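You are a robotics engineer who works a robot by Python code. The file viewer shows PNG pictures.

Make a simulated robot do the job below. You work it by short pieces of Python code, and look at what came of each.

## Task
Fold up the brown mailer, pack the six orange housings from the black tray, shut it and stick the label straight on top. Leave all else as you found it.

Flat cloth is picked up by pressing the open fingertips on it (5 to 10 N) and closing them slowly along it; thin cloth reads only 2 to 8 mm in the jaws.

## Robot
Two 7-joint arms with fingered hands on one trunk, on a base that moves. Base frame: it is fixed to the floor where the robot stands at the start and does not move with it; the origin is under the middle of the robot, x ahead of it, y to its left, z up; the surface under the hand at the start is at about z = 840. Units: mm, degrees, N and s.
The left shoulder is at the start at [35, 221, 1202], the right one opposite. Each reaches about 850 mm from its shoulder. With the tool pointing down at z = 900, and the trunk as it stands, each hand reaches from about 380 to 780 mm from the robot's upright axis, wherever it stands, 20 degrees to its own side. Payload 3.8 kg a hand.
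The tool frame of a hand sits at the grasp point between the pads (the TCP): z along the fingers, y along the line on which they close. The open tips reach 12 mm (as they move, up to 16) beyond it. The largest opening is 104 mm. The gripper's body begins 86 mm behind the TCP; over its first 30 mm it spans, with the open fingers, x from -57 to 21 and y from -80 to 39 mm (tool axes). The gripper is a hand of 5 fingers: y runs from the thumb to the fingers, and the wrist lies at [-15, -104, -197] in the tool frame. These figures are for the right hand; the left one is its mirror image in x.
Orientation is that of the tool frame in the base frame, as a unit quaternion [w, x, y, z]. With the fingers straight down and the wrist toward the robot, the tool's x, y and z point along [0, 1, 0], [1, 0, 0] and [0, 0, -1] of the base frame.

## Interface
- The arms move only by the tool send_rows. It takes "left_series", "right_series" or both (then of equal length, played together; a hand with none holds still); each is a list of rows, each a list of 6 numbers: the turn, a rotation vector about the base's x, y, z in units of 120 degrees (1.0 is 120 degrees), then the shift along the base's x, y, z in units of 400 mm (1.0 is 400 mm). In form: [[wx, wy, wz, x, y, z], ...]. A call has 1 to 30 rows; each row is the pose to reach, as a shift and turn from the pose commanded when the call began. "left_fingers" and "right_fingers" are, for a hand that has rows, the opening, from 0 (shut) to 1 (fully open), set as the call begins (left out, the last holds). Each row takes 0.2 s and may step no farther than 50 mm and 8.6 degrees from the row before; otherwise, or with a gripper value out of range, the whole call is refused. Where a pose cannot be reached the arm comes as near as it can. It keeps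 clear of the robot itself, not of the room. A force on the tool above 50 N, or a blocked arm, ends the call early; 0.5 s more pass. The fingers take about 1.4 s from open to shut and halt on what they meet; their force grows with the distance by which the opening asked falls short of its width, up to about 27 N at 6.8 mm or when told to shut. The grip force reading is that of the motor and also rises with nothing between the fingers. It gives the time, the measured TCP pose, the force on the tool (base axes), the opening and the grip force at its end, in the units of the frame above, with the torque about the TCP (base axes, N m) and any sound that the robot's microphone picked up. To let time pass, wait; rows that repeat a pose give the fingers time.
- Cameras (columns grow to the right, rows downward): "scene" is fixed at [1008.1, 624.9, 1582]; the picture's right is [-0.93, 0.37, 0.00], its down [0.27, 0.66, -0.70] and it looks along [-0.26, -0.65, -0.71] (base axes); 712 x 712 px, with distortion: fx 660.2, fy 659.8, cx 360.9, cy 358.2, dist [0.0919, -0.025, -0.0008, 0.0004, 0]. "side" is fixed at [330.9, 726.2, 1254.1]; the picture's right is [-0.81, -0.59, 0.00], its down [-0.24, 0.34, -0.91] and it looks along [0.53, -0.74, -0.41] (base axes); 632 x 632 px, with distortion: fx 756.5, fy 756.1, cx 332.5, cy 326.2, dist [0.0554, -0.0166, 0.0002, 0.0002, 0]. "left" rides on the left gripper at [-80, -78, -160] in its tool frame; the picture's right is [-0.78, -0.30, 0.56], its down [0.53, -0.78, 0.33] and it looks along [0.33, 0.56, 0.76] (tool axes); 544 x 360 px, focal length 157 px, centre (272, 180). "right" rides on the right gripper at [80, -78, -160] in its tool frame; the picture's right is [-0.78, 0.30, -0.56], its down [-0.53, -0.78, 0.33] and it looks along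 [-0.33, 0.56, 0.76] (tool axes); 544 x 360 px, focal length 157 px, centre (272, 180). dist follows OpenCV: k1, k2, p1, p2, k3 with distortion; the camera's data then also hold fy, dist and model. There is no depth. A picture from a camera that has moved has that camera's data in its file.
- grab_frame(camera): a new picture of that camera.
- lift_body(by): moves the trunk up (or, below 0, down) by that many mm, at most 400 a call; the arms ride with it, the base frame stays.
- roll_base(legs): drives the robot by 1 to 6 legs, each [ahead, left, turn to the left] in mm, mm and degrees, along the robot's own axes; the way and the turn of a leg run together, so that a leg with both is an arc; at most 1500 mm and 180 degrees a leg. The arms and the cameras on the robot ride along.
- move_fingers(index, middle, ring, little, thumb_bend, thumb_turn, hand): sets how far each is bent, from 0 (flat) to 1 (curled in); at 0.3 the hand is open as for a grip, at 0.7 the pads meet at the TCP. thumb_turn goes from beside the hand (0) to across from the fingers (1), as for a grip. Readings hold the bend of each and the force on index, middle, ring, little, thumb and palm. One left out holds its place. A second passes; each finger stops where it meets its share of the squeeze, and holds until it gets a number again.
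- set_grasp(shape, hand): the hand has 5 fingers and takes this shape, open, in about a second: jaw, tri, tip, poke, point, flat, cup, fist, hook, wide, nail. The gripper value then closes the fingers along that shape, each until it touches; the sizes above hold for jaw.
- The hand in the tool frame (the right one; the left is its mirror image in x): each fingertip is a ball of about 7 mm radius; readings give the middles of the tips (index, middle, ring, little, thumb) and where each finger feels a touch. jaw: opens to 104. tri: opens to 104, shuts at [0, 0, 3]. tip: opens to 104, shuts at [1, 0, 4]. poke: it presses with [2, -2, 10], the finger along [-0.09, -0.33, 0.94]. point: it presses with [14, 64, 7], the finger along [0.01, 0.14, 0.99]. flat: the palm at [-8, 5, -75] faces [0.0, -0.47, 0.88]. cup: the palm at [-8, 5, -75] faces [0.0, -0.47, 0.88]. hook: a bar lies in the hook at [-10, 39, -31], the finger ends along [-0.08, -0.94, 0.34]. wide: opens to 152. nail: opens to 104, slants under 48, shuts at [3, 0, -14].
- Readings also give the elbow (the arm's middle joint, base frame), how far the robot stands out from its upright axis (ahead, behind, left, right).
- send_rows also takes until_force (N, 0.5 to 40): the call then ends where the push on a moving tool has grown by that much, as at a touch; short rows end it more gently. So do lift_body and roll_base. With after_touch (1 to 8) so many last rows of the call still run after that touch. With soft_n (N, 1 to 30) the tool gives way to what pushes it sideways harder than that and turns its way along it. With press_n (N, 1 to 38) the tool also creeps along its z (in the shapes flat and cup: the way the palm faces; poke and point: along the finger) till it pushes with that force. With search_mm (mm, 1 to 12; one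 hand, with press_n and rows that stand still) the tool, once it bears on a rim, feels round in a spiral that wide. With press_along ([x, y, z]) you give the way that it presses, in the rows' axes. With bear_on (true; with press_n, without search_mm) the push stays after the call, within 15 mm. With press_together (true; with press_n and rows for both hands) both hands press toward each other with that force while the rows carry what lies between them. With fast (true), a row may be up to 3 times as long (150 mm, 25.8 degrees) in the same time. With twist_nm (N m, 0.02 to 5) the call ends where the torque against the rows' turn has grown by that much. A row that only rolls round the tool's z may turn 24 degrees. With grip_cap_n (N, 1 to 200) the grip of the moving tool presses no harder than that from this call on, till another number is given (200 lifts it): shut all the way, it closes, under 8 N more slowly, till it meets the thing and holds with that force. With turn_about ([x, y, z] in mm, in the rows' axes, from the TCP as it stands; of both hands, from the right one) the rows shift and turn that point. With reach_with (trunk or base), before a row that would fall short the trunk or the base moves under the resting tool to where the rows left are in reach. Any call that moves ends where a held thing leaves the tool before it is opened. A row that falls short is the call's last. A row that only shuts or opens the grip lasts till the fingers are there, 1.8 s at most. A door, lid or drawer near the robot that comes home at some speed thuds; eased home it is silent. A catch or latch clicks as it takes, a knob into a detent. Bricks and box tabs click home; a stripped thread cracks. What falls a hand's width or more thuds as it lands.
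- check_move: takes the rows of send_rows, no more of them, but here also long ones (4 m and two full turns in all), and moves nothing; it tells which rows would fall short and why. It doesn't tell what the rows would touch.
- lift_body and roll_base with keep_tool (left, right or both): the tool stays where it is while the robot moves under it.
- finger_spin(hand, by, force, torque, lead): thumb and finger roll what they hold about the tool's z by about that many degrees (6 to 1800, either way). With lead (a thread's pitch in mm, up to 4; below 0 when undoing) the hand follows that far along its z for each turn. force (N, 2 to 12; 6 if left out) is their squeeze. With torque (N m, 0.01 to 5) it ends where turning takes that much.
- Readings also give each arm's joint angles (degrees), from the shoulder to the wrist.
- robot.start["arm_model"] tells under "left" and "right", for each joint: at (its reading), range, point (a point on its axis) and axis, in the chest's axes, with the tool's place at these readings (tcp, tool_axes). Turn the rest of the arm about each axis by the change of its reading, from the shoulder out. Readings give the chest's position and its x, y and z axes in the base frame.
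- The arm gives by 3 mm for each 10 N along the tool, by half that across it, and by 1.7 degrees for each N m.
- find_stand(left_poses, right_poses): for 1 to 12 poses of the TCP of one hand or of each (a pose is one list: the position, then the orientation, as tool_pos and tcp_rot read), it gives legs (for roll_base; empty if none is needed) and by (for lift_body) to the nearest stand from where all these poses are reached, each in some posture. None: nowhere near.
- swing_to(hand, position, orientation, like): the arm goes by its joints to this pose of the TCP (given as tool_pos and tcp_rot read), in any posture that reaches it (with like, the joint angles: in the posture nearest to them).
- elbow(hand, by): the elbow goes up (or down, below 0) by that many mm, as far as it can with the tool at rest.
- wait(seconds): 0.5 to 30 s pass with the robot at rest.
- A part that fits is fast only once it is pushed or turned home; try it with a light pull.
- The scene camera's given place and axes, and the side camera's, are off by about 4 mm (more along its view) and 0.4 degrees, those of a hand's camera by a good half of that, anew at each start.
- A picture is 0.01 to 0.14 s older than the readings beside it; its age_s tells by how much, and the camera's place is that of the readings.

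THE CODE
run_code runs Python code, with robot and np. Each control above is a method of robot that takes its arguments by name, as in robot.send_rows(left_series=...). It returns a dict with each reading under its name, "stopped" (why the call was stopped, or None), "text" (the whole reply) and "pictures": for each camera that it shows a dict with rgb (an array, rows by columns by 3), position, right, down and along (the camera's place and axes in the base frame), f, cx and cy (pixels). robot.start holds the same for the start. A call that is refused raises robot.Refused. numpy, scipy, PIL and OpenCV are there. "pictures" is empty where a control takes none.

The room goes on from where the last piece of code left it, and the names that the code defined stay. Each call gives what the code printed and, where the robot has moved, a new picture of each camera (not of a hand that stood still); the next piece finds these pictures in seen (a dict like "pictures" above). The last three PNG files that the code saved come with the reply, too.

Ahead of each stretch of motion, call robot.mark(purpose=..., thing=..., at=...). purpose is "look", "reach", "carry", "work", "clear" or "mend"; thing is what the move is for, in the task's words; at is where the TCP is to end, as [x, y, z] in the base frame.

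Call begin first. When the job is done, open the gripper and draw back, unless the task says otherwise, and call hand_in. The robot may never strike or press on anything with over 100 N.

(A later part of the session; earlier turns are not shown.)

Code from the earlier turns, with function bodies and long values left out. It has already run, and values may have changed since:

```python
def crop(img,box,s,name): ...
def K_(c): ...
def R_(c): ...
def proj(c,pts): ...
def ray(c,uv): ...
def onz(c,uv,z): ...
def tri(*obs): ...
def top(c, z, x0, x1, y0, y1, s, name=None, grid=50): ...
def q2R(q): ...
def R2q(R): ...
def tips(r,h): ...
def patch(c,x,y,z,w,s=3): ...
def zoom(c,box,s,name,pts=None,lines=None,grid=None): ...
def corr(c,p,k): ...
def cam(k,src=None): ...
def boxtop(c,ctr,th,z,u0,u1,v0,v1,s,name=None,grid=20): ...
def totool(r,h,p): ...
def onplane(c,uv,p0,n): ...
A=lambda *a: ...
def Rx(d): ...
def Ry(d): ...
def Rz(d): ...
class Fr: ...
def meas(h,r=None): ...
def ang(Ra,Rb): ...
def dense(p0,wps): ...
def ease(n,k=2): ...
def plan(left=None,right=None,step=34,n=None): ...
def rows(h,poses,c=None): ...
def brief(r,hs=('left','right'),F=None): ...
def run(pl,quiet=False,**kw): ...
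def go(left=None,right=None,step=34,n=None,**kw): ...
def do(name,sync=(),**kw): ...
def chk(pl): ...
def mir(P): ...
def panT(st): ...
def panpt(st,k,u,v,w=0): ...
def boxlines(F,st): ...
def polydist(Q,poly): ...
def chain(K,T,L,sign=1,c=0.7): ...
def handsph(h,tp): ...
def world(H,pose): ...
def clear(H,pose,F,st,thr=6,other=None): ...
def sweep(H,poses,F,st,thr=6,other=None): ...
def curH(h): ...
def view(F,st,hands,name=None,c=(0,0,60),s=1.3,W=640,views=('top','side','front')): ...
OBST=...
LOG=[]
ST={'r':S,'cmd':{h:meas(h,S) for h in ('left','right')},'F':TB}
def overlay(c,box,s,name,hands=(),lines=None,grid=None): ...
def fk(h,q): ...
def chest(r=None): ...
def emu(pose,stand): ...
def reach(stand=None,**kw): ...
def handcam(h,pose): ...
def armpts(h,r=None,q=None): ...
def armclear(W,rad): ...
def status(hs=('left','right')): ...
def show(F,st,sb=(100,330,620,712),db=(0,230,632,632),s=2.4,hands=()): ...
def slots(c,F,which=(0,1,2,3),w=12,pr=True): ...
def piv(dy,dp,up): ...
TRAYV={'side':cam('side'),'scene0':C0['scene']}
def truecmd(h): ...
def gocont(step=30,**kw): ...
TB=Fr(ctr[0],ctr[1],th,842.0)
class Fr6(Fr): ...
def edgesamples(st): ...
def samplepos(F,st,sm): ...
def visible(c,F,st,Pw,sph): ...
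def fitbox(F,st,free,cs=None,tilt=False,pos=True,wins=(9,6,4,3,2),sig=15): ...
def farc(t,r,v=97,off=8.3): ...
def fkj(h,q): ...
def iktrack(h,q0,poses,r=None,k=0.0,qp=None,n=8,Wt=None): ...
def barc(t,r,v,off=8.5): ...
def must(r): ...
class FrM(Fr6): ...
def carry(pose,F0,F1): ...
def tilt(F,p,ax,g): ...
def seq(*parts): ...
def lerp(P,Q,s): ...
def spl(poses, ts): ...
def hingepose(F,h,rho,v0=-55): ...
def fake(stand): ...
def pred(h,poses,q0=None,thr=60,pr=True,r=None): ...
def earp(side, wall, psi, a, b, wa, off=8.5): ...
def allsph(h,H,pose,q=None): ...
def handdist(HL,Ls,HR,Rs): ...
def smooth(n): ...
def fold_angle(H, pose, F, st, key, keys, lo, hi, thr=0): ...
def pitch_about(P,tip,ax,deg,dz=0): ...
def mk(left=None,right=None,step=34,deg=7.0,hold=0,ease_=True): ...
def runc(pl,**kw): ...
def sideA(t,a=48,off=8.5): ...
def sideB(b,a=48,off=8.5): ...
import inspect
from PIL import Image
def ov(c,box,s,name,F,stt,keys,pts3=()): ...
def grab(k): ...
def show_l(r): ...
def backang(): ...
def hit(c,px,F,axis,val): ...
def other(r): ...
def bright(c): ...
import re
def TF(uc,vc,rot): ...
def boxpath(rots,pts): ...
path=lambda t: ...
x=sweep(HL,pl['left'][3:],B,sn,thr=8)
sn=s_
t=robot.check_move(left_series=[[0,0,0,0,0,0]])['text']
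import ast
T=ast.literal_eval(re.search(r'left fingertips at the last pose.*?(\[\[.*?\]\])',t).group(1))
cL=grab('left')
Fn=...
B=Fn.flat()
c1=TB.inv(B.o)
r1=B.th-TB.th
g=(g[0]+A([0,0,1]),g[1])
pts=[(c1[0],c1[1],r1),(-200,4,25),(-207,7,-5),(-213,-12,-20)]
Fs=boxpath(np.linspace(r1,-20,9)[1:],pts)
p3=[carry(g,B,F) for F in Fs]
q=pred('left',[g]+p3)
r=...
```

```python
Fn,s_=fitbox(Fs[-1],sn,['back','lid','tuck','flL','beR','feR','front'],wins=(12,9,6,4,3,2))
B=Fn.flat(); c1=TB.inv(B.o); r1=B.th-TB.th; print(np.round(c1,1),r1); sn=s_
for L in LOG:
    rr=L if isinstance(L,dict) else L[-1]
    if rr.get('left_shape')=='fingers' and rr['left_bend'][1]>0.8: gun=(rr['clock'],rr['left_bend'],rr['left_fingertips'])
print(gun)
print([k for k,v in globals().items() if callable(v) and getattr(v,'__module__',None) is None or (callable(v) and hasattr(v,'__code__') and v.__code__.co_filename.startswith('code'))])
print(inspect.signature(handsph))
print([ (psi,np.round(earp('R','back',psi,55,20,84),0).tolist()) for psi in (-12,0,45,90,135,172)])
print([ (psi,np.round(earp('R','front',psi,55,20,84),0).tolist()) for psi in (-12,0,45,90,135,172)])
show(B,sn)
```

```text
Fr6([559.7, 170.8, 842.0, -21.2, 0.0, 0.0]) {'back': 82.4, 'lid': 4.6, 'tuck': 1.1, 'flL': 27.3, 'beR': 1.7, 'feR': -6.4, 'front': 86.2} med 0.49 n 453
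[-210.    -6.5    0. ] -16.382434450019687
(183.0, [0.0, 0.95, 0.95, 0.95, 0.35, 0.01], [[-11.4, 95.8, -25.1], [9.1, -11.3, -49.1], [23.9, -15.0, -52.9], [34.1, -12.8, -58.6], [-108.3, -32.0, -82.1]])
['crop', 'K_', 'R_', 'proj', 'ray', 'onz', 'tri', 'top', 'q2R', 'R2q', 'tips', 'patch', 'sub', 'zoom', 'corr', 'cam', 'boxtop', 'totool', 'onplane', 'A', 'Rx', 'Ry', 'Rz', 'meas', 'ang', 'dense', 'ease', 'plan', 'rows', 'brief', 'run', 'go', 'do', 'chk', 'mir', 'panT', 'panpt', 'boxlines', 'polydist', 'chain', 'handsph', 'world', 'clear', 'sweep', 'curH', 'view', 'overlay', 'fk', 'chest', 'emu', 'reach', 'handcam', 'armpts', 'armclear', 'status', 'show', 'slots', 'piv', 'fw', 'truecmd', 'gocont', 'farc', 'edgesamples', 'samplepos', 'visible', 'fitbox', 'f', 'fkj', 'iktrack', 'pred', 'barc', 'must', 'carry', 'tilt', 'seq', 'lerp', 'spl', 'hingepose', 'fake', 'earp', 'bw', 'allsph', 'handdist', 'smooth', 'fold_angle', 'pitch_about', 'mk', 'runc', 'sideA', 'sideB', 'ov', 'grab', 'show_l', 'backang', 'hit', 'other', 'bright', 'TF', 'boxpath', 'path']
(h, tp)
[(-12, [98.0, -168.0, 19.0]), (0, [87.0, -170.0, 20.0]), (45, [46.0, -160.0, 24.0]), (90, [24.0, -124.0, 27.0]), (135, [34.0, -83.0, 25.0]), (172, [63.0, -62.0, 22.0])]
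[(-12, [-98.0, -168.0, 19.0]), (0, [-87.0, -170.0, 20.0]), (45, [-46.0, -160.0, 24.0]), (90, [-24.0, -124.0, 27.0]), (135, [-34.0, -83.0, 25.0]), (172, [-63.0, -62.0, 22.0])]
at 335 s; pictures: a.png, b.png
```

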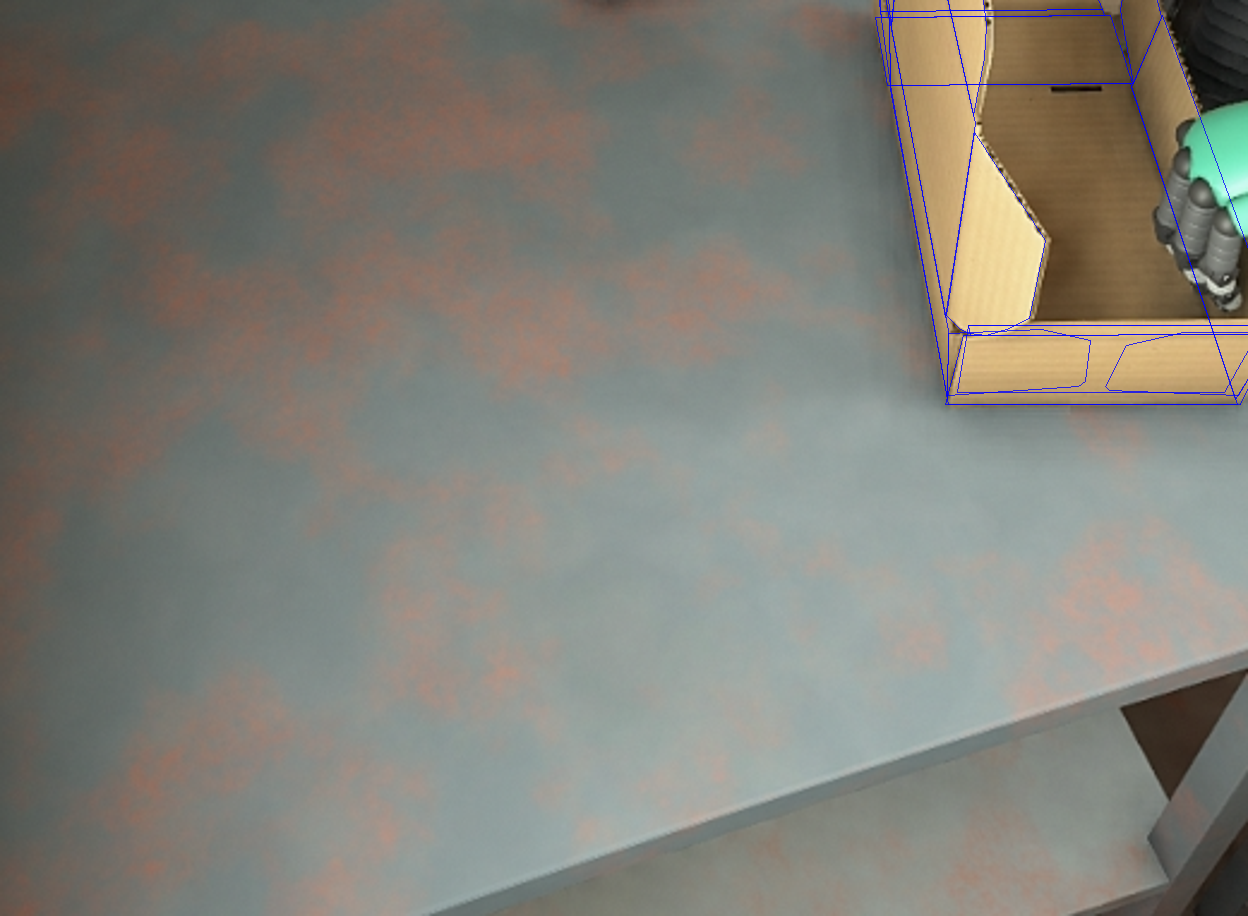

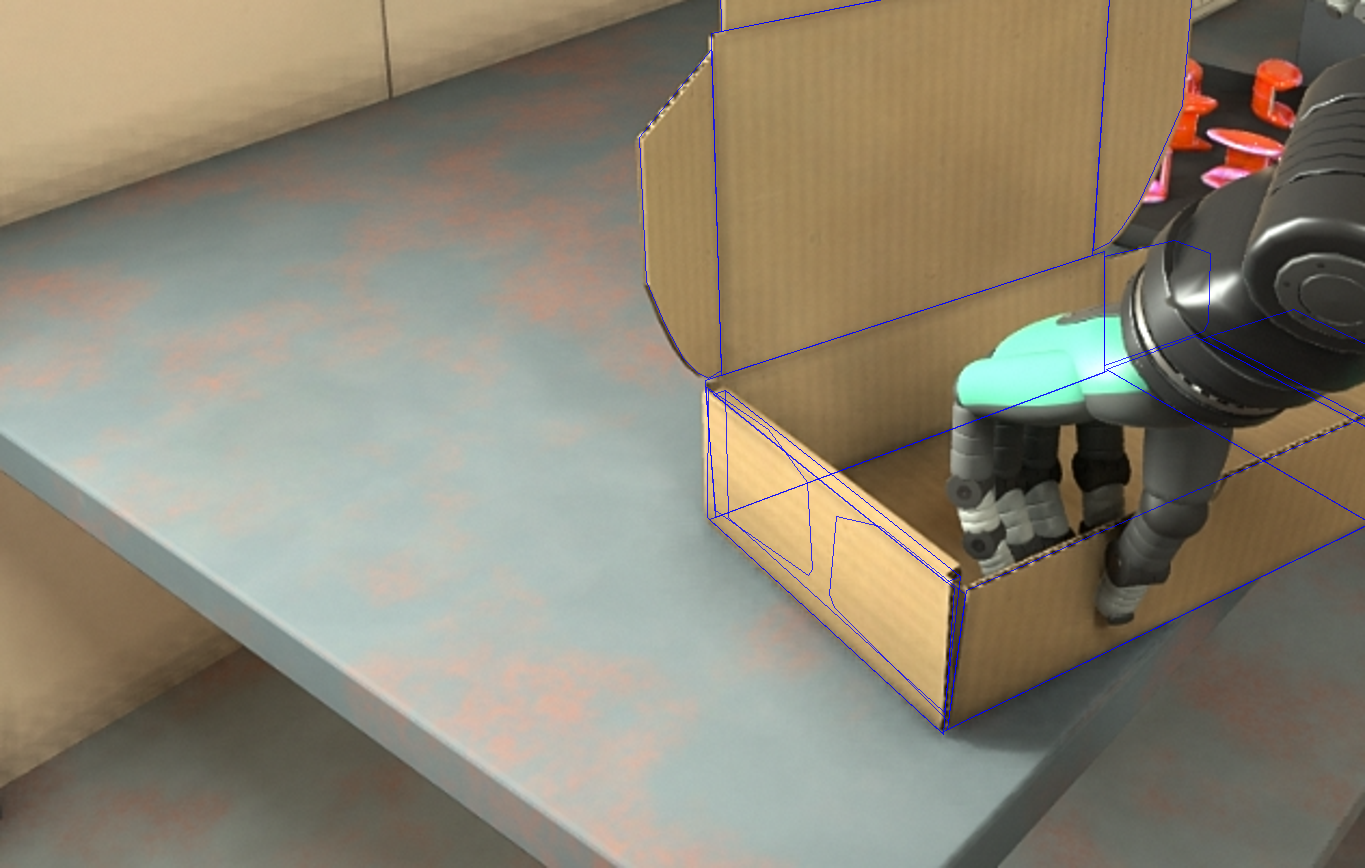

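```python
gunR=[[-t[0],t[1],t[2]] for t in gun[2]]
HG=handsph('right',gunR); HLc=curH('left'); Lhold=meas('left')
IT=A([11.4,96,-25])
sn.update(beR=-2.5,feR=-6,back=83,front=86)
def earpose(wall,psi,yaw,pitch,a=55,b=20,F=None,roll=0,dw=0):
    F=F or B
    p=earp('R',wall,psi,a,b,sn[wall])+A([0,0,dw])
    return F.pose(p,yaw,pitch,roll,tip=IT)
import io,contextlib
def nearest(H,pose,F,s,thr=10,skip=()):
    with contextlib.redirect_stdout(io.StringIO()):
        d=sweep(H,[pose],F,s,thr=thr)
    return {'%s-%s'%k:v[0] for k,v in d.items() if '%s-%s'%k not in skip}
psis=[-12,0,20,45,70,90,110,135,155,172]
def evalear(wall,yaws,pitches,s0):
    ps=[]
    for psi in psis:
        y=np.interp(psi,yaws[0],yaws[1]); pt=np.interp(psi,pitches[0],pitches[1])
        P=earpose(wall,psi,y,pt); ps.append(P)
        s=dict(s0); s['beR' if wall=='back' else 'feR']=max(psi,s0['beR' if wall=='back' else 'feR'])
        print(psi,round(y),round(pt),nearest(HG,P,B,s),handdist(HLc,[Lhold],HG,[P]))
    pred('right',ps); return ps
psB=evalear('back',([-12,45,172],[92,85,35]),([-12,172],[-14,-18]),sn)
psF=evalear('front',([-12,172],[76,96]),([-12,172],[-14,-18]),dict(sn,beR=88))
```

```text
-12 92 -14 {'indexP-beR': 6.3, 'indexM-beR': 2.9, 'indexD-beR': 5.7} [241]
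0 91 -14 {'indexP-beR': 4.2, 'indexM-beR': -5.3, 'indexD-beR': -3.0} [237]
20 88 -15 {'indexP-beR': 7.5, 'indexM-beR': 0.1, 'indexD-beR': 0.6} [225]
45 85 -15 {'indexM-beR': 4.5, 'indexD-beR': 0.7} [206]
70 75 -16 {'indexM-beR': 7.3, 'indexD-beR': 0.7} [183]
90 67 -16 {'indexM-beR': 9.2, 'indexD-beR': 0.8} [149]
110 59 -17 {'indexD-beR': 0.8} [110]
135 50 -17 {'indexD-beR': 0.8} [68]
155 42 -18 {'indexD-beR': 0.8} [47]
172 35 -18 {'indexD-back': 8.3, 'indexD-beR': 0.8} [44]
  right q_end [57, 22, -57, 86, 36, -94, 67] margin [113, 45, 89, 33, 96, 21, 105] {}
-12 76 -14 {'indexM-feR': 7.0, 'indexD-feR': 6.3} [187]
0 77 -14 {'indexM-feR': 2.2, 'indexD-feR': 0.6} [191]
20 79 -15 {'indexM-feR': 5.4, 'indexD-feR': 0.7} [189]
45 82 -15 {'indexM-feR': 8.5, 'indexD-feR': 0.7} [180]
70 85 -16 {'indexD-feR': 0.8} [165]
90 87 -16 {'indexD-feR': 0.8} [149]
110 89 -17 {'indexM-feR': 9.7, 'indexD-feR': 0.8} [131]
135 92 -17 {'indexM-feR': 7.4, 'indexD-feR': 0.7} [108]
155 94 -18 {'indexM-feR': 4.7, 'indexD-feR': 0.7} [92]
172 96 -18 {'indexP-front': 8.5, 'indexM-front': 8.2, 'indexD-front': 8.2, 'indexP-feR': 4.2, 'indexM-feR': 2.1, 'indexD-feR': 0.6} [84]
  right q_end [58, 31, -61, 94, 56, -80, 11] margin [110, 54, 85, 17, 108, 29, 124] {}
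at 335 s; pictures: none, as the robot has not moved
```

```python
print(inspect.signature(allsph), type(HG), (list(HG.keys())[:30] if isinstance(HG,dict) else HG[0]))
def sphs(H,pose):
    x=allsph(H,pose); return x
x=sphs(HG,psB[0]); print(type(x),len(x), [np.shape(a) for a in x] if isinstance(x,tuple) else np.shape(x))
print(OBST)
```

```text
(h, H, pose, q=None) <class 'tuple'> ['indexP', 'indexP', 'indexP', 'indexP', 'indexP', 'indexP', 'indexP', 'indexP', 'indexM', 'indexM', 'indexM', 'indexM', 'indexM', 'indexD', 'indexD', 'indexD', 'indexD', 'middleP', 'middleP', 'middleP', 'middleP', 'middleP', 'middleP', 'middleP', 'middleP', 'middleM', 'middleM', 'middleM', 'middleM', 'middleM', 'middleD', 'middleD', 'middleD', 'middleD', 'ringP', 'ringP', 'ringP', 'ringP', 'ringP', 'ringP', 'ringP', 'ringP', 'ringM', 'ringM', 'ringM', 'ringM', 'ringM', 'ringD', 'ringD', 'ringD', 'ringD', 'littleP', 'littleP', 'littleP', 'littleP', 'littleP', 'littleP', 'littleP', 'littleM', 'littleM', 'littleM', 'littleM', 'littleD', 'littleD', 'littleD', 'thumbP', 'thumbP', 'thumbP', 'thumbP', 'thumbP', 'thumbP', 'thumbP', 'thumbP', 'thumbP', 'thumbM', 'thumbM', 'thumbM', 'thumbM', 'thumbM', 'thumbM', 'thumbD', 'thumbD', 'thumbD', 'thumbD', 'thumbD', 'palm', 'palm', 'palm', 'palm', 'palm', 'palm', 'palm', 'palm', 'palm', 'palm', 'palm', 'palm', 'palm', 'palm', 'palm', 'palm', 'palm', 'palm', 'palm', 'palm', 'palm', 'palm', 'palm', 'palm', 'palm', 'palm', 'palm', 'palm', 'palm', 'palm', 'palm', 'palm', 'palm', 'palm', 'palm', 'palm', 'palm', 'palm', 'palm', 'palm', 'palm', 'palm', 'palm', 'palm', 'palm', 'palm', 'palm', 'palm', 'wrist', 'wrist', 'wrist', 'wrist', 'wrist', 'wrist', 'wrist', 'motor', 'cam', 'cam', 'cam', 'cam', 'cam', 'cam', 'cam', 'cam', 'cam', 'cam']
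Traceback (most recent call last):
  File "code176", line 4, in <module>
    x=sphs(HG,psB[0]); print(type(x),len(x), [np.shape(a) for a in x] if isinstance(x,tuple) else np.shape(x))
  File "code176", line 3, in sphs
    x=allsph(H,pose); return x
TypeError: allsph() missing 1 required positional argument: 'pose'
at 335 s; pictures: none, as the robot has not moved
```

```python
print(len(HG),[np.shape(a) for a in HG]); print(OBST)
def sph(H,pose):
    return np.array(H[0]), pose[0]+np.array(H[1])@pose[1].T, np.array(H[2])
def boxdist(P,lo,hi):
    d=np.maximum(np.maximum(A(lo)-P,P-A(hi)),0); return np.linalg.norm(d,axis=1)
ENV={'table':([-283,-872,-25],[400,248,0]),'tray':([-181,-575,0],[-6,-275,20]),'hous':([-165,-560,0],[-10,-315,48]),'disp':([-235,-725,0],[-65,-585,92]),'card':([52,-800,0],[260,-383,305])}
def envclear(H,poses,thr=25,skip=()):
    out={}
    for i,pose in enumerate(poses):
        n,P,rad=sph(H,pose); Pt=np.array([TB.inv(p) for p in P])
        for k,(lo,hi) in ENV.items():
            if k in skip: continue
            d=boxdist(Pt,lo,hi)-rad; j=int(np.argmin(d))
            if d[j]<thr and (k not in out or d[j]<out[k][0]): out[k]=(round(float(d[j]),1),str(n[j]),i)
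    return out
def earpath(wall,yaws,pitches,ps_=psis,b=22):
    return [earpose(wall,psi,np.interp(psi,*yaws),np.interp(psi,*pitches),b=b) for psi in ps_]
psB=earpath('back',([-12,10,45,172],[98,95,85,35]),([-12,45,172],[-20,-16,-18]))
inB=[B.pose([100,-235,95],92,-12,tip=IT),B.pose([104,-200,40],97,-19,tip=IT)]
outB=[B.pose([58,-64,60],38,-16,tip=IT),B.pose([35,-95,92],50,-14,tip=IT)]
psF=earpath('front',([-12,172],[76,96]),([-12,172],[-14,-18]))
inF=[B.pose([-50,-165,100],66,-14,tip=IT),B.pose([-102,-185,80],74,-14,tip=IT),B.pose([-103,-175,40],76,-14,tip=IT)]
outF=[B.pose([-58,-64,62],95,-16,tip=IT),B.pose([-52,-95,98],93,-10,tip=IT)]
plB=mk(right=inB+psB+outB,step=24,deg=7)
print(len(plB['right']),envclear(HG,plB['right']))
for i,P in enumerate(plB['right']):
    x=nearest(HG,P,B,sn,thr=7); x={k:v for k,v in x.items() if not k.endswith('beR')}
    if x: print(i,x)
q=pred('right',plB['right'])
print('start',[nearest(HG,P,B,sn,thr=7) for P in inB+psB[:1]])
ST_=ST['cmd']['right']; ST['cmd']['right']=outB[-1]
plF=mk(right=inF+psF+outF,step=24,deg=7); ST['cmd']['right']=ST_
print(len(plF['right']),envclear(HG,plF['right']))
for i,P in enumerate(plF['right']):
    x=nearest(HG,P,B,dict(sn,beR=88),thr=7); x={k:v for k,v in x.items() if not k.endswith('feR') or i<9}
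    if x: print(i,x)
q=pred('right',plF['right'],q0=q)
print(min(handdist(HLc,[Lhold]*len(plB['right']),HG,plB['right'])),min(handdist(HLc,[Lhold]*len(plF['right']),HG,plF['right'])))
```

```text
3 [(151,), (151, 3), (151,)]
{'table': ((-283, -900, -30), (415, 248, 0)), 'tray': ((-181, -575, 0), (-6, -275, 18)), 'parts': ((-165, -560, 0), (-10, -325, 50)), 'card': ((52, -800, 0), (246, -383, 300)), 'disp': ((-200, -720, 0), (-70, -590, 85)), 'sidetable': ((-1200, 170, -60), (-428, 900, -15)), 'board1': ((-635, 186, -20), (-585, 570, 70)), 'board2': ((-595, 186, 70), (-545, 570, 160)), 'board3': ((-552, 186, 160), (-498, 570, 250)), 'rwall': ((-1500, -1000, -842), (500, -872, 1200)), 'cabinet': ((-1400, -880, -130), (-755, -770, 600))}
24 {'hous': (21.0, 'middleM', 7), 'table': (14.3, 'indexD', 8)}
  right q_end [57, 33, -54, 107, 41, -98, 58] margin [110, 46, 90, 14, 83, 17, 105] {'rwall': 48}
start [{}, {}, {'indexM-beR': 4.6, 'indexD-beR': 6.6}]
22 {'table': (18.0, 'indexD', 17)}
  right q_end [56, 42, -55, 111, 57, -80, 18] margin [110, 54, 85, 10, 107, 17, 114] {}
45 78
at 335 s; pictures: none, as the robot has not moved
```

```python
robot.mark(purpose='reach',thing='brown mailer: back right ear',at=[float(x) for x in psB[0][0]])
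r=do('move_fingers',hand='right',index=0,middle=0.95,ring=0.95,little=0.95,thumb_bend=0.25,thumb_turn=0)
pl_,Rl=ST['cmd']['left']
pA=mk(right=inB+psB[:1],step=26,deg=7); n=len(pA['right'])
pA['left']=[(pl_+A([0,0,-12*min(1,(i+1)/5)]),Rl) for i in range(n)]
r=runc(pA,quiet=True); must(r)
print(r['left_force'],r['left_finger forces'],r['right_bend'],r['right_fingertips'][0],r['right_force'])
print(np.round(B.inv(tips(r,'right')[0]),1))
```

```text
[-4.3, 0.9, 15.4] [18.6, 5.5, 1.6, 0.0, 28.5, 0.0] [0.01, 0.95, 0.95, 0.9, 0.36, 0.02] [11.6, 96.0, -25.5] [0.1, -0.3, 0.5]
[  97.6 -169.2   22.6]
at 339 s; pictures: scene, right, left, side
```

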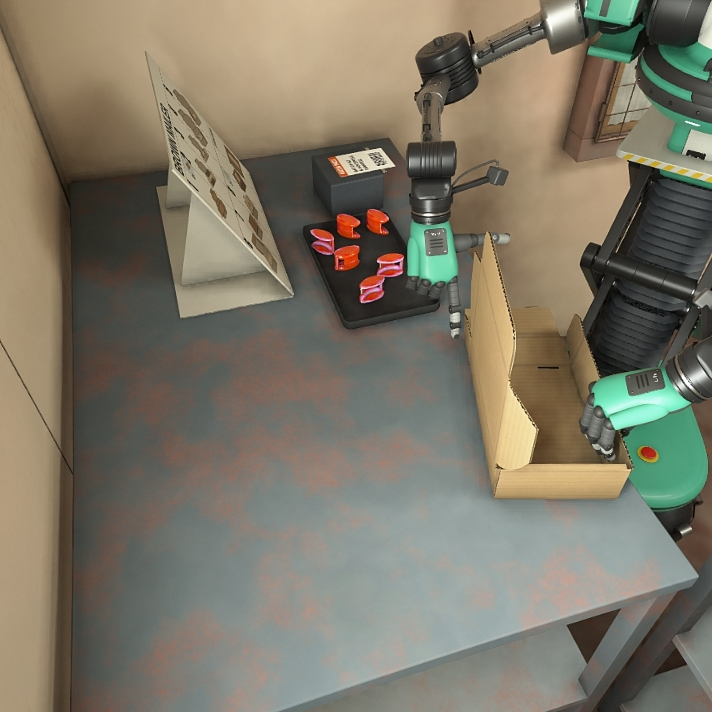

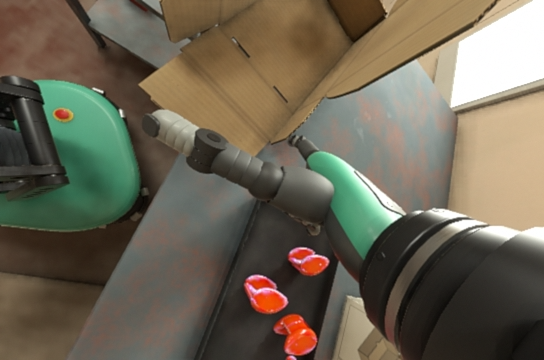

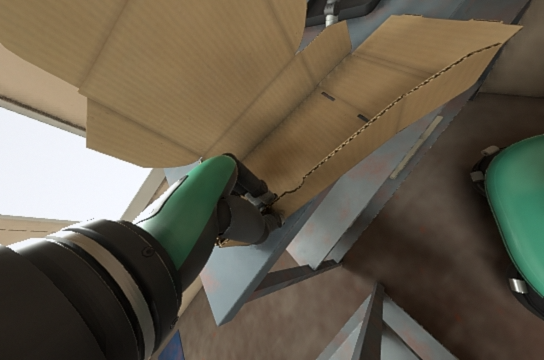

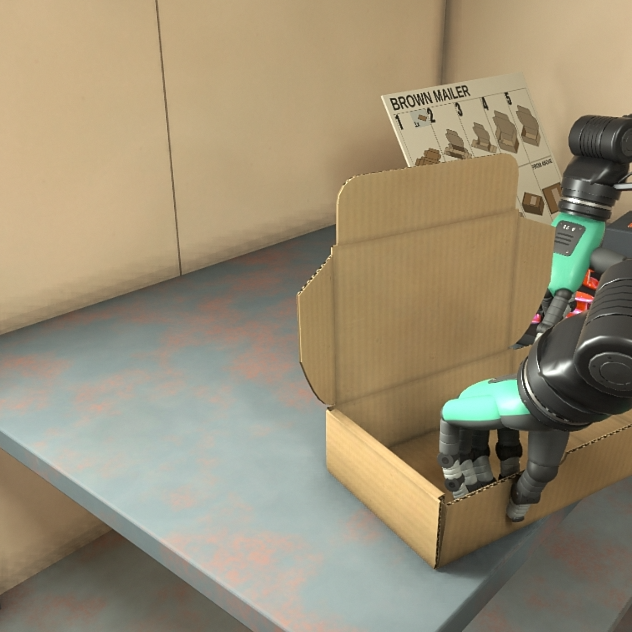

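```python
TRAYV['r2']=seen['right']
robot.mark(purpose='work',thing='brown mailer: fold the back right ear in',at=[float(x) for x in psB[-1][0]])
r=runc(mk(right=psB[1:],step=20,deg=6),quiet=True); must(r)
print(r['left_force'],r['right_force'],r['right_finger forces'])
c172=grab('left'); crop(bright(c172),(220,0,544,200),4,'s.png')
r=runc(mk(right=outB+inF[:1],step=28,deg=7),quiet=True); must(r); other(r)
```

```text
[-1.9, 0.5, 14.2] [-0.8, 0.4, -0.2] [0.5, 0.0, 0.1, 0.1, 0.0, 0.0]
['clock: 345.6']
at 346 s; pictures: scene, right, side, s.png
```

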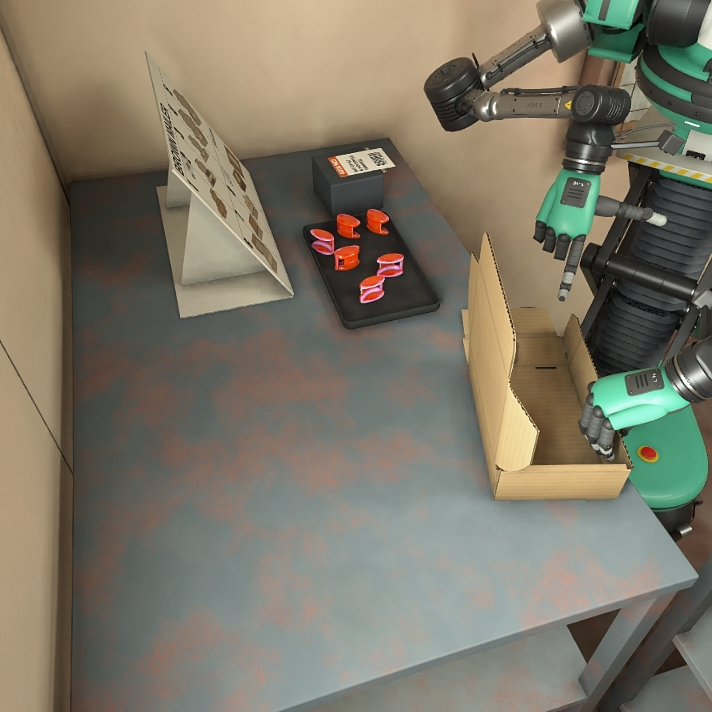

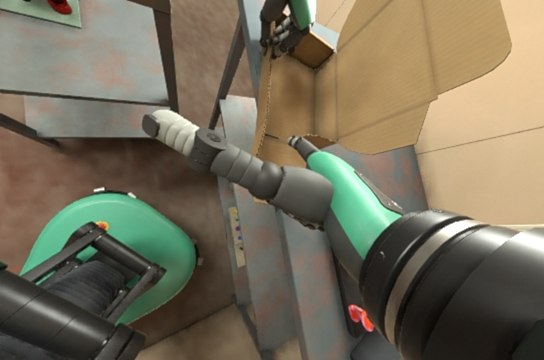

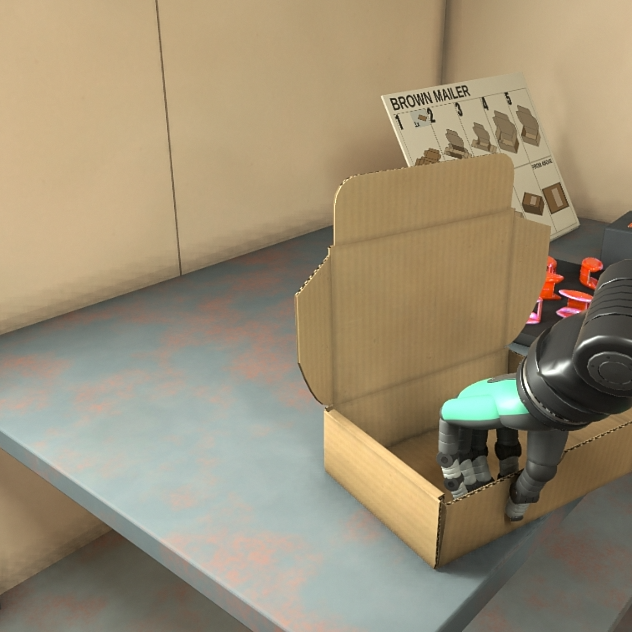

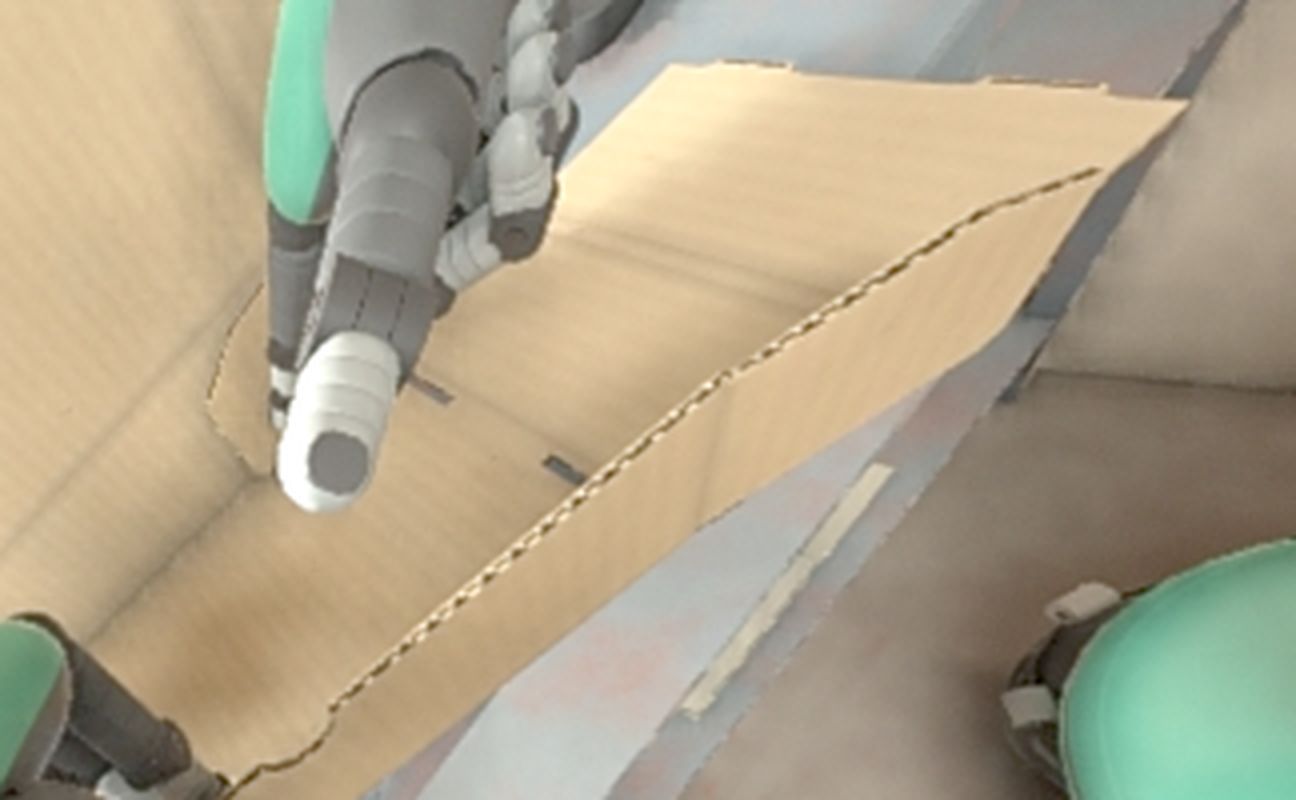

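```python
cL=grab('left'); cR=grab('right')
Fn,s_=fitbox(B,dict(sn,beR=88),['back','lid','tuck','flL','feR','front'])
print(B.inv(Fn.o),Fn.th-B.th); B=Fn.flat(); sn=s_
ov(dict(cL,rgb=bright(cL)),(270,0,544,170),5,'s.png',B,sn,['beR','feR','outR','inR'])
ov(dict(cR,rgb=bright(cR)),(230,90,370,230),8,'r.png',B,sn,['beR','feR','outR','back'])
```

```text
Fr6([561.8, 170.7, 842.0, -20.7, 0.0, 0.0]) {'back': 81.9, 'lid': 6.4, 'tuck': 0.4, 'flL': 27.8, 'feR': -5.9, 'front': 85.6} med 0.48 n 448
[1.94 0.7  0.  ] 0.5053106492868906
at 346 s; pictures: s.png, r.png
```

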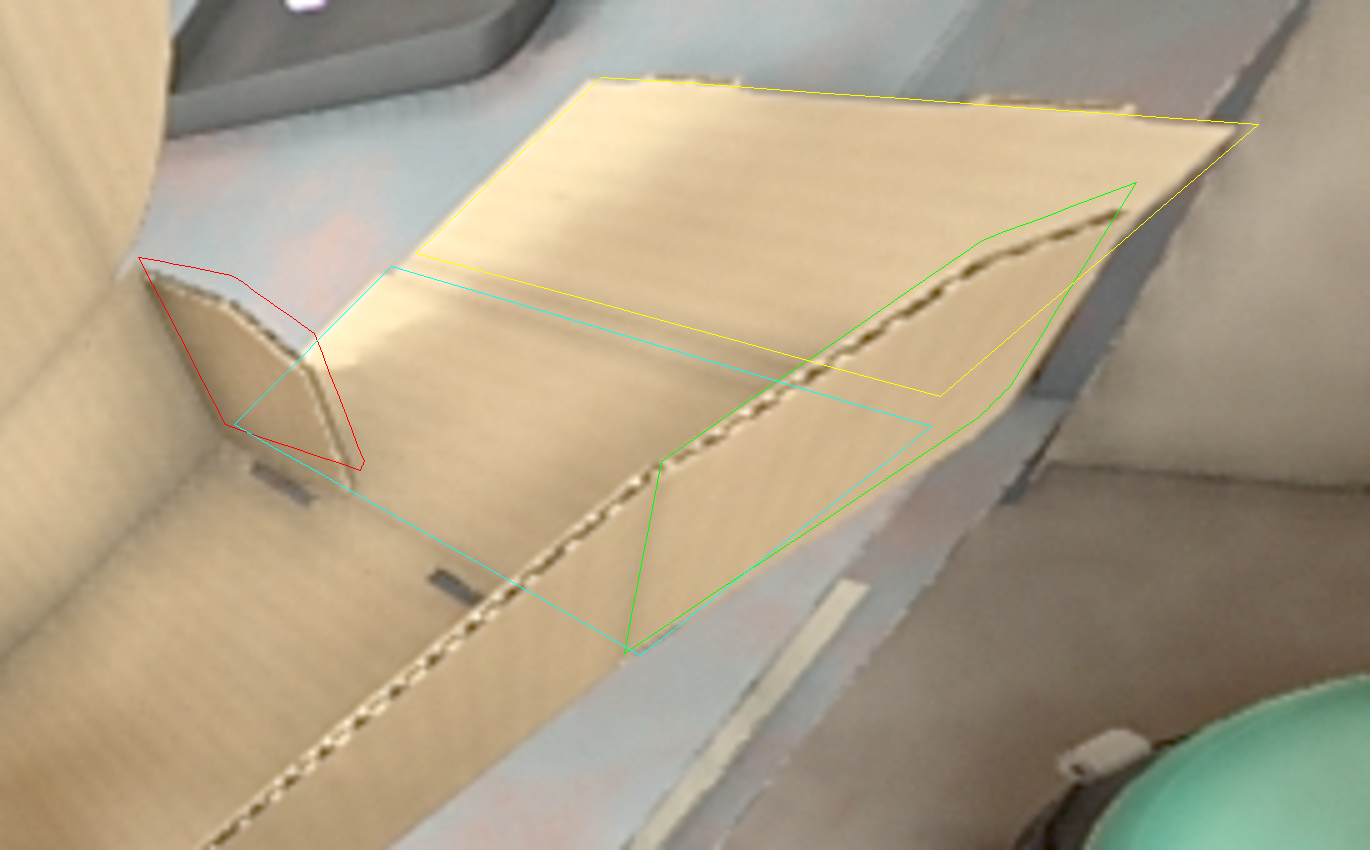

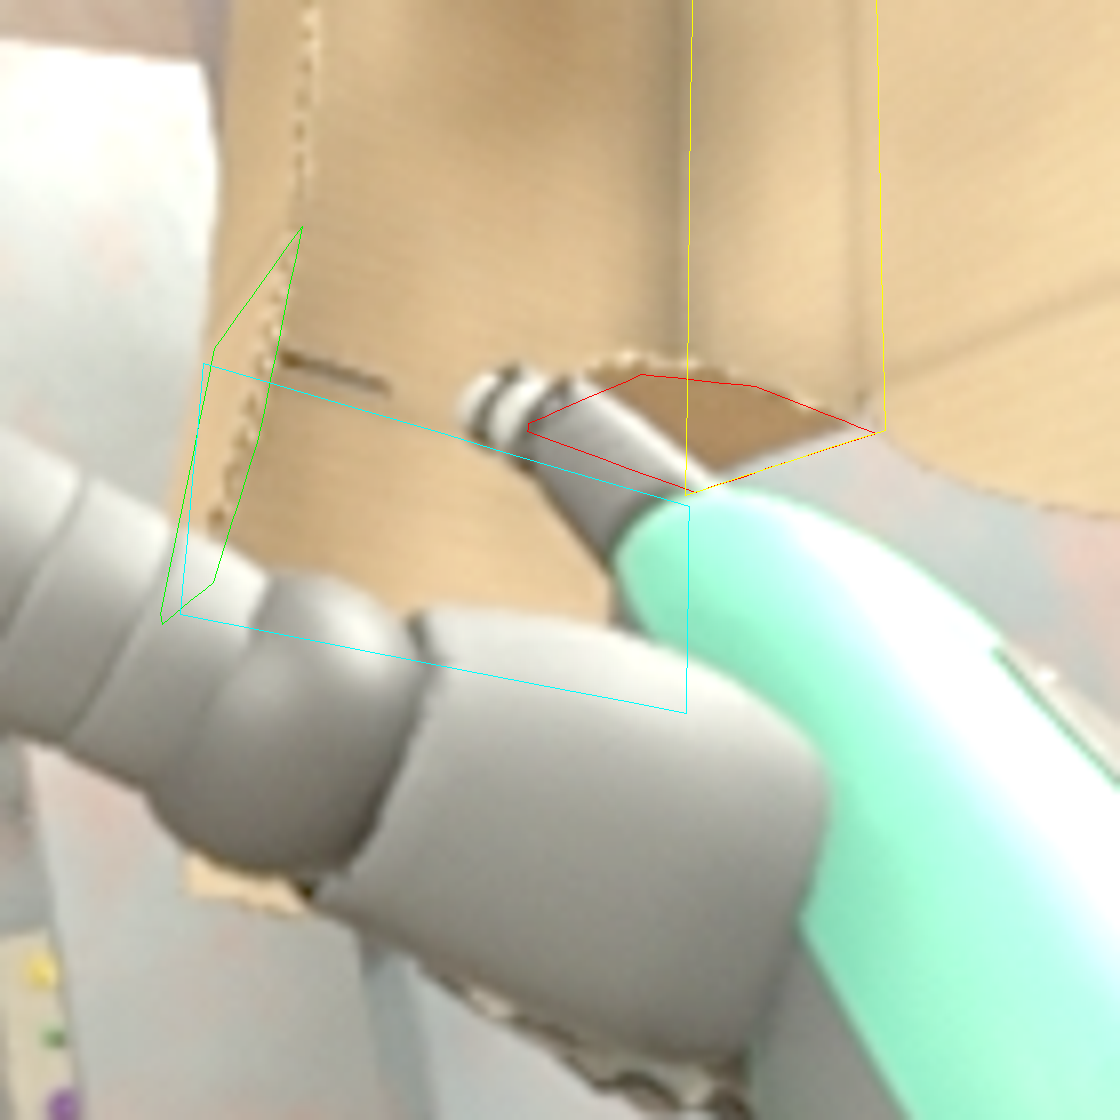

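```python
print([(t,np.round(sideA(t),1).tolist()) for t in (-10,0,15,30,45,60,75,90)])
print([(b,np.round(sideB(b,47),1).tolist()) for b in (0,18,24,45,70,95,110,125,140,155,165,175)])
def jawtips(o,h='right'):
    op=np.array([[6,59,3],[-11,59,4],[-28,60,0],[-43,57,-19],[0,-60,2]],float); sh=np.array([[6,7,4],[-11,7,4],[-27,8,0],[-42,10,-12],[0,-8,3]],float)
    T=sh+(op-sh)*o
    if h=='left': T[:,0]*=-1
    return T
def JH(o,h='right'): return handsph(h,jawtips(o,h).tolist())
def FT(o): return A([-2.5,7+52*o,3.7])
H1=JH(1.0)
u0=-50
def rp(v,w,pitch,o=1.0,u=None,yaw=90): return B.pose([u0 if u is None else u,-v,w],yaw,pitch,tip=FT(o))
sn.update(beR=90,feR=90)
for pitch in (28,36):
  for v,w in [(285,-30),(262,-32),(245,-32),(236,-32),(232,-32),(232,-20),(232,-12)]:
    P=rp(v,w,pitch)
    print(pitch,v,w,nearest(H1,P,B,sn,thr=5,skip=[k+'-table' for k in set(H1[0])]),envclear(H1,[P],thr=12))
```

```text
[(-10, [232.7, -27.8]), (0, [236.0, -7.5]), (15, [234.2, 23.2]), (30, [224.5, 52.4]), (45, [207.6, 78.1]), (60, [184.6, 98.5]), (75, [157.1, 112.3]), (90, [127.0, 118.5])]
[(0, [127.0, 117.5]), (18, [111.1, 117.8]), (24, [105.9, 116.8]), (45, [89.0, 109.3]), (70, [73.8, 93.5]), (95, [66.5, 72.9]), (110, [66.5, 59.9]), (125, [69.8, 47.3]), (140, [76.1, 36.0]), (155, [85.1, 26.8]), (165, [92.2, 22.1]), (175, [99.9, 18.7])]
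28 285 -30 {} {'table': (8.5, 'littleD', 0)}
28 262 -32 {} {'table': (2.2, 'littleD', 0)}
28 245 -32 {} {'table': (-2.5, 'littleD', 0)}
28 236 -32 {'ringM-inR': 5.0, 'littleM-inR': 2.5, 'littleD-inR': 2.1} {'table': (-4.9, 'littleD', 0)}
28 232 -32 {'indexM-inR': 3.3, 'middleM-inR': 2.6, 'ringM-inR': 2.0, 'littleM-inR': -1.0, 'littleD-inR': -0.5} {'table': (-6.0, 'littleD', 0)}
28 232 -20 {'indexM-inR': -4.5, 'indexD-inR': -3.5, 'middleM-inR': -5.9, 'middleD-inR': -2.2, 'ringM-inR': -5.8, 'ringD-inR': -4.3, 'littleM-inR': 1.3, 'littleD-inR': -6.1} {'table': (-6.0, 'littleD', 0)}
28 232 -12 {'indexM-inR': -5.8, 'indexD-inR': -6.2, 'middleM-inR': -7.1, 'middleD-inR': -6.6, 'ringM-inR': -5.0, 'ringD-inR': -7.8, 'littleD-inR': -1.7} {'table': (0.2, 'littleD', 0)}
36 285 -30 {} {'table': (9.2, 'littleD', 0)}
36 262 -32 {} {'table': (2.9, 'littleD', 0)}
36 245 -32 {} {'table': (-1.8, 'littleD', 0)}
36 236 -32 {} {'table': (-4.2, 'littleD', 0)}
36 232 -32 {'littleM-inR': 4.1, 'littleD-inR': 4.3} {'table': (-5.3, 'littleD', 0)}
36 232 -20 {'indexM-inR': -1.2, 'indexD-inR': -0.7, 'middleM-inR': -2.2, 'middleD-inR': 0.0, 'ringM-inR': -2.4, 'ringD-inR': -1.9, 'littleM-inR': 2.3, 'littleD-inR': -4.2} {'table': (-5.3, 'littleD', 0)}
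36 232 -12 {'indexM-inR': -6.9, 'indexD-inR': -6.4, 'middleM-inR': -8.5, 'middleD-inR': -8.0, 'ringM-inR': -7.2, 'ringD-inR': -6.7, 'littleD-inR': -3.6} {'table': (-1.5, 'littleD', 0)}
at 346 s; pictures: none, as the robot has not moved
```

```python
import inspect,time
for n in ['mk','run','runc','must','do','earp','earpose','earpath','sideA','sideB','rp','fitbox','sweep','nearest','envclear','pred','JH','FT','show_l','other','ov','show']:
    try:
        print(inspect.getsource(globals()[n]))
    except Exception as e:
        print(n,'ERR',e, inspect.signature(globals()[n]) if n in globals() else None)
print(sn)
print(meas('left'),meas('right'))
```

```text
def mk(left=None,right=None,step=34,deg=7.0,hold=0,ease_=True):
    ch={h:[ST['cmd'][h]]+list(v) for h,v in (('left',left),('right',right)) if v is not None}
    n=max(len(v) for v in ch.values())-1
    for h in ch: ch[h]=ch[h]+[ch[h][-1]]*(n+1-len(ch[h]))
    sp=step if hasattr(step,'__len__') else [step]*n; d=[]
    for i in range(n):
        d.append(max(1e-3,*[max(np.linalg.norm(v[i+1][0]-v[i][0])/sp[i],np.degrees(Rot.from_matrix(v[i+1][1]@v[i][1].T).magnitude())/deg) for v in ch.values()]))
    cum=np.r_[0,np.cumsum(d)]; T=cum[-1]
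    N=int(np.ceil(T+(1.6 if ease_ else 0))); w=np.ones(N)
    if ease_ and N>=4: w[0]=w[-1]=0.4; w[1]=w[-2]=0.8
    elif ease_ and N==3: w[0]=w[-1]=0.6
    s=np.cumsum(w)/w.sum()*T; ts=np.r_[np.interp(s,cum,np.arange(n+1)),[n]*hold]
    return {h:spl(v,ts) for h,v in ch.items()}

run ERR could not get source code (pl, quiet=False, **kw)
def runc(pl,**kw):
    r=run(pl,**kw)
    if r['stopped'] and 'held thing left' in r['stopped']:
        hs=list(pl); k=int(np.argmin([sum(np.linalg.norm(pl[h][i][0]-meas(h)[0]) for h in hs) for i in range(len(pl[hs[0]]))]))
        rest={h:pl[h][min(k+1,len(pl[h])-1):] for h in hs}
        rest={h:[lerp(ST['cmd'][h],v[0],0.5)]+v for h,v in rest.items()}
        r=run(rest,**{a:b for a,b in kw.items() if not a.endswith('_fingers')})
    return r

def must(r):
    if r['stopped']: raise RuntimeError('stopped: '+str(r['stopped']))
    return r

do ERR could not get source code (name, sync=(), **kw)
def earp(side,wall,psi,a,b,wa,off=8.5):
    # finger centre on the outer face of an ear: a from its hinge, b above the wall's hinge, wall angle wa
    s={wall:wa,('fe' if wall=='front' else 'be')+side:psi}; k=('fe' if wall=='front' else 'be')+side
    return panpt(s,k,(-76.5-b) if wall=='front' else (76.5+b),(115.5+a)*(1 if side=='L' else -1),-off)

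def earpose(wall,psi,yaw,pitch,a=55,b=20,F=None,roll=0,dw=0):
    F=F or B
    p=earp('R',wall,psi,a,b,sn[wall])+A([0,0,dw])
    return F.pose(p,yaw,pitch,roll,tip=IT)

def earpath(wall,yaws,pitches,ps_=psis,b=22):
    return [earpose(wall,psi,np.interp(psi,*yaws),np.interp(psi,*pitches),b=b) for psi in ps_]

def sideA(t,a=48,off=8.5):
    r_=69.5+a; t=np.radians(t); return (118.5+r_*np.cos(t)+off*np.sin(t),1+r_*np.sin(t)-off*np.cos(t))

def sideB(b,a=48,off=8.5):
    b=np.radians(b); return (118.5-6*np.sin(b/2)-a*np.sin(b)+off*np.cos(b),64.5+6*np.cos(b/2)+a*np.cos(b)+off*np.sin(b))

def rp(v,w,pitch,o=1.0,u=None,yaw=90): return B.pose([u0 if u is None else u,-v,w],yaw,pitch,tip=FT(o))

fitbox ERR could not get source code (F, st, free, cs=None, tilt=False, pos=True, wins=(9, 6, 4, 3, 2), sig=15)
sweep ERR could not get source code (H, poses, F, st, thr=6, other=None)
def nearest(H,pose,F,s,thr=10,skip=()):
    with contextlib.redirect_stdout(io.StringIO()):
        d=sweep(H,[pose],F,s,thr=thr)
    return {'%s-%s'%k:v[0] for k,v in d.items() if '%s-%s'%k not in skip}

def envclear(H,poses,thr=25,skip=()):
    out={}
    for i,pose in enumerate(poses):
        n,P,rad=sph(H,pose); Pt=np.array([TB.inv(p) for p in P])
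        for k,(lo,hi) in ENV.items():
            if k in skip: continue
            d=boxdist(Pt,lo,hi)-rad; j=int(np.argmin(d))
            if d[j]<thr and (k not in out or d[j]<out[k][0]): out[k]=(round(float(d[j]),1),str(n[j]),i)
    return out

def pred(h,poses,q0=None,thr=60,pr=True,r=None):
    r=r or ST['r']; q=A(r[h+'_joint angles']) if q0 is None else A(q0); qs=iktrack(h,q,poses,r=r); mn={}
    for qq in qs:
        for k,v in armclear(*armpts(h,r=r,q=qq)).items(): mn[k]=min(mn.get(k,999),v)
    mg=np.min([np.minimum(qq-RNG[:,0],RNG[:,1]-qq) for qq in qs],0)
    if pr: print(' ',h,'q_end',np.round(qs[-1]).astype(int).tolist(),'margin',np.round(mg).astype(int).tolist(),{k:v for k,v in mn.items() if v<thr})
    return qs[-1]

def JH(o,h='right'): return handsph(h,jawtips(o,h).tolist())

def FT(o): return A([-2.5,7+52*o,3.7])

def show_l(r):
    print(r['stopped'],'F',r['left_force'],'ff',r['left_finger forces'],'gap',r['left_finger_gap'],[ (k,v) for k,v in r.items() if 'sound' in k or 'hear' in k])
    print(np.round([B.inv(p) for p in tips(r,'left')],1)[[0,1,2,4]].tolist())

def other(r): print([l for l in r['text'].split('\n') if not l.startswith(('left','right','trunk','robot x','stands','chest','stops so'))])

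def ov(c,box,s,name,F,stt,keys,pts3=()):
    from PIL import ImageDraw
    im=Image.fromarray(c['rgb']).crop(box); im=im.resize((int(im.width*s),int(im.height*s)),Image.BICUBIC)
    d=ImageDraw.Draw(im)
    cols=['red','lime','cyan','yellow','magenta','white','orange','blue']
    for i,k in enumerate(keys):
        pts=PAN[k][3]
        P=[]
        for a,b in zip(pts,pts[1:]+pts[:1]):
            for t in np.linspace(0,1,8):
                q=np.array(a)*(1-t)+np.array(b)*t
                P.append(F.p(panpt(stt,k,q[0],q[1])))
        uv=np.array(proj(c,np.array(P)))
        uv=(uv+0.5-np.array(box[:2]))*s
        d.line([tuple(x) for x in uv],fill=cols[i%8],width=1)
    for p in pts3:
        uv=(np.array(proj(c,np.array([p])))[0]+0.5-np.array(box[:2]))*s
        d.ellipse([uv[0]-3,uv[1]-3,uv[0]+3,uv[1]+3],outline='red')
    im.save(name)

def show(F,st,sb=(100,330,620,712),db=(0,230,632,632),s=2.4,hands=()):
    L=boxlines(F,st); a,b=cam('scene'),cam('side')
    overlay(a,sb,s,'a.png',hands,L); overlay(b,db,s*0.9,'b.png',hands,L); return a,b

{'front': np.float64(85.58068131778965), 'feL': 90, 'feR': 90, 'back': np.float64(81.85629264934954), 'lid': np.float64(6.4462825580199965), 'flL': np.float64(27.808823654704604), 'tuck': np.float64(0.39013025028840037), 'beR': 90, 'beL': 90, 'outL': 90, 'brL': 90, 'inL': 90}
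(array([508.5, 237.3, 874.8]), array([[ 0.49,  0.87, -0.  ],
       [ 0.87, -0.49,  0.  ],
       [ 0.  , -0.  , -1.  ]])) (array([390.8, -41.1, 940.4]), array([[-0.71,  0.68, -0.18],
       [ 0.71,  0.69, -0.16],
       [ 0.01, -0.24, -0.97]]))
at 346 s; pictures: none, as the robot has not moved
```

```python
sn['feR']=-6
a,b=show(B,sn)
print(B.inv(meas('right')[0]), B.inv(meas('right')[0]+meas('right')[1]@IT), B.inv(meas('left')[0]))
print([np.round(B.inv(p[0]+p[1]@IT)).tolist() for p in inF+psF+outF])
print(psis)
c=grab('right'); Image.fromarray(bright(c) if not isinstance(bright(c),dict) else bright(c)['rgb']).resize((1088,720)).save('c.png')
```

```text
[ -85.   -258.59   98.4 ] [ -54.63 -163.47   99.74] [-73.36  43.44  32.8 ]
[[-53.0, -165.0, 100.0], [-106.0, -185.0, 80.0], [-106.0, -175.0, 40.0], [-101.0, -167.0, 21.0], [-90.0, -170.0, 22.0], [-71.0, -170.0, 24.0], [-49.0, -161.0, 25.0], [-33.0, -143.0, 26.0], [-26.0, -124.0, 27.0], [-26.0, -105.0, 27.0], [-36.0, -83.0, 26.0], [-50.0, -70.0, 25.0], [-64.0, -62.0, 24.0], [-61.0, -64.0, 62.0], [-55.0, -95.0, 98.0]]
[-12, 0, 20, 45, 70, 90, 110, 135, 155, 172]
at 346 s; pictures: a.png, b.png, c.png
```

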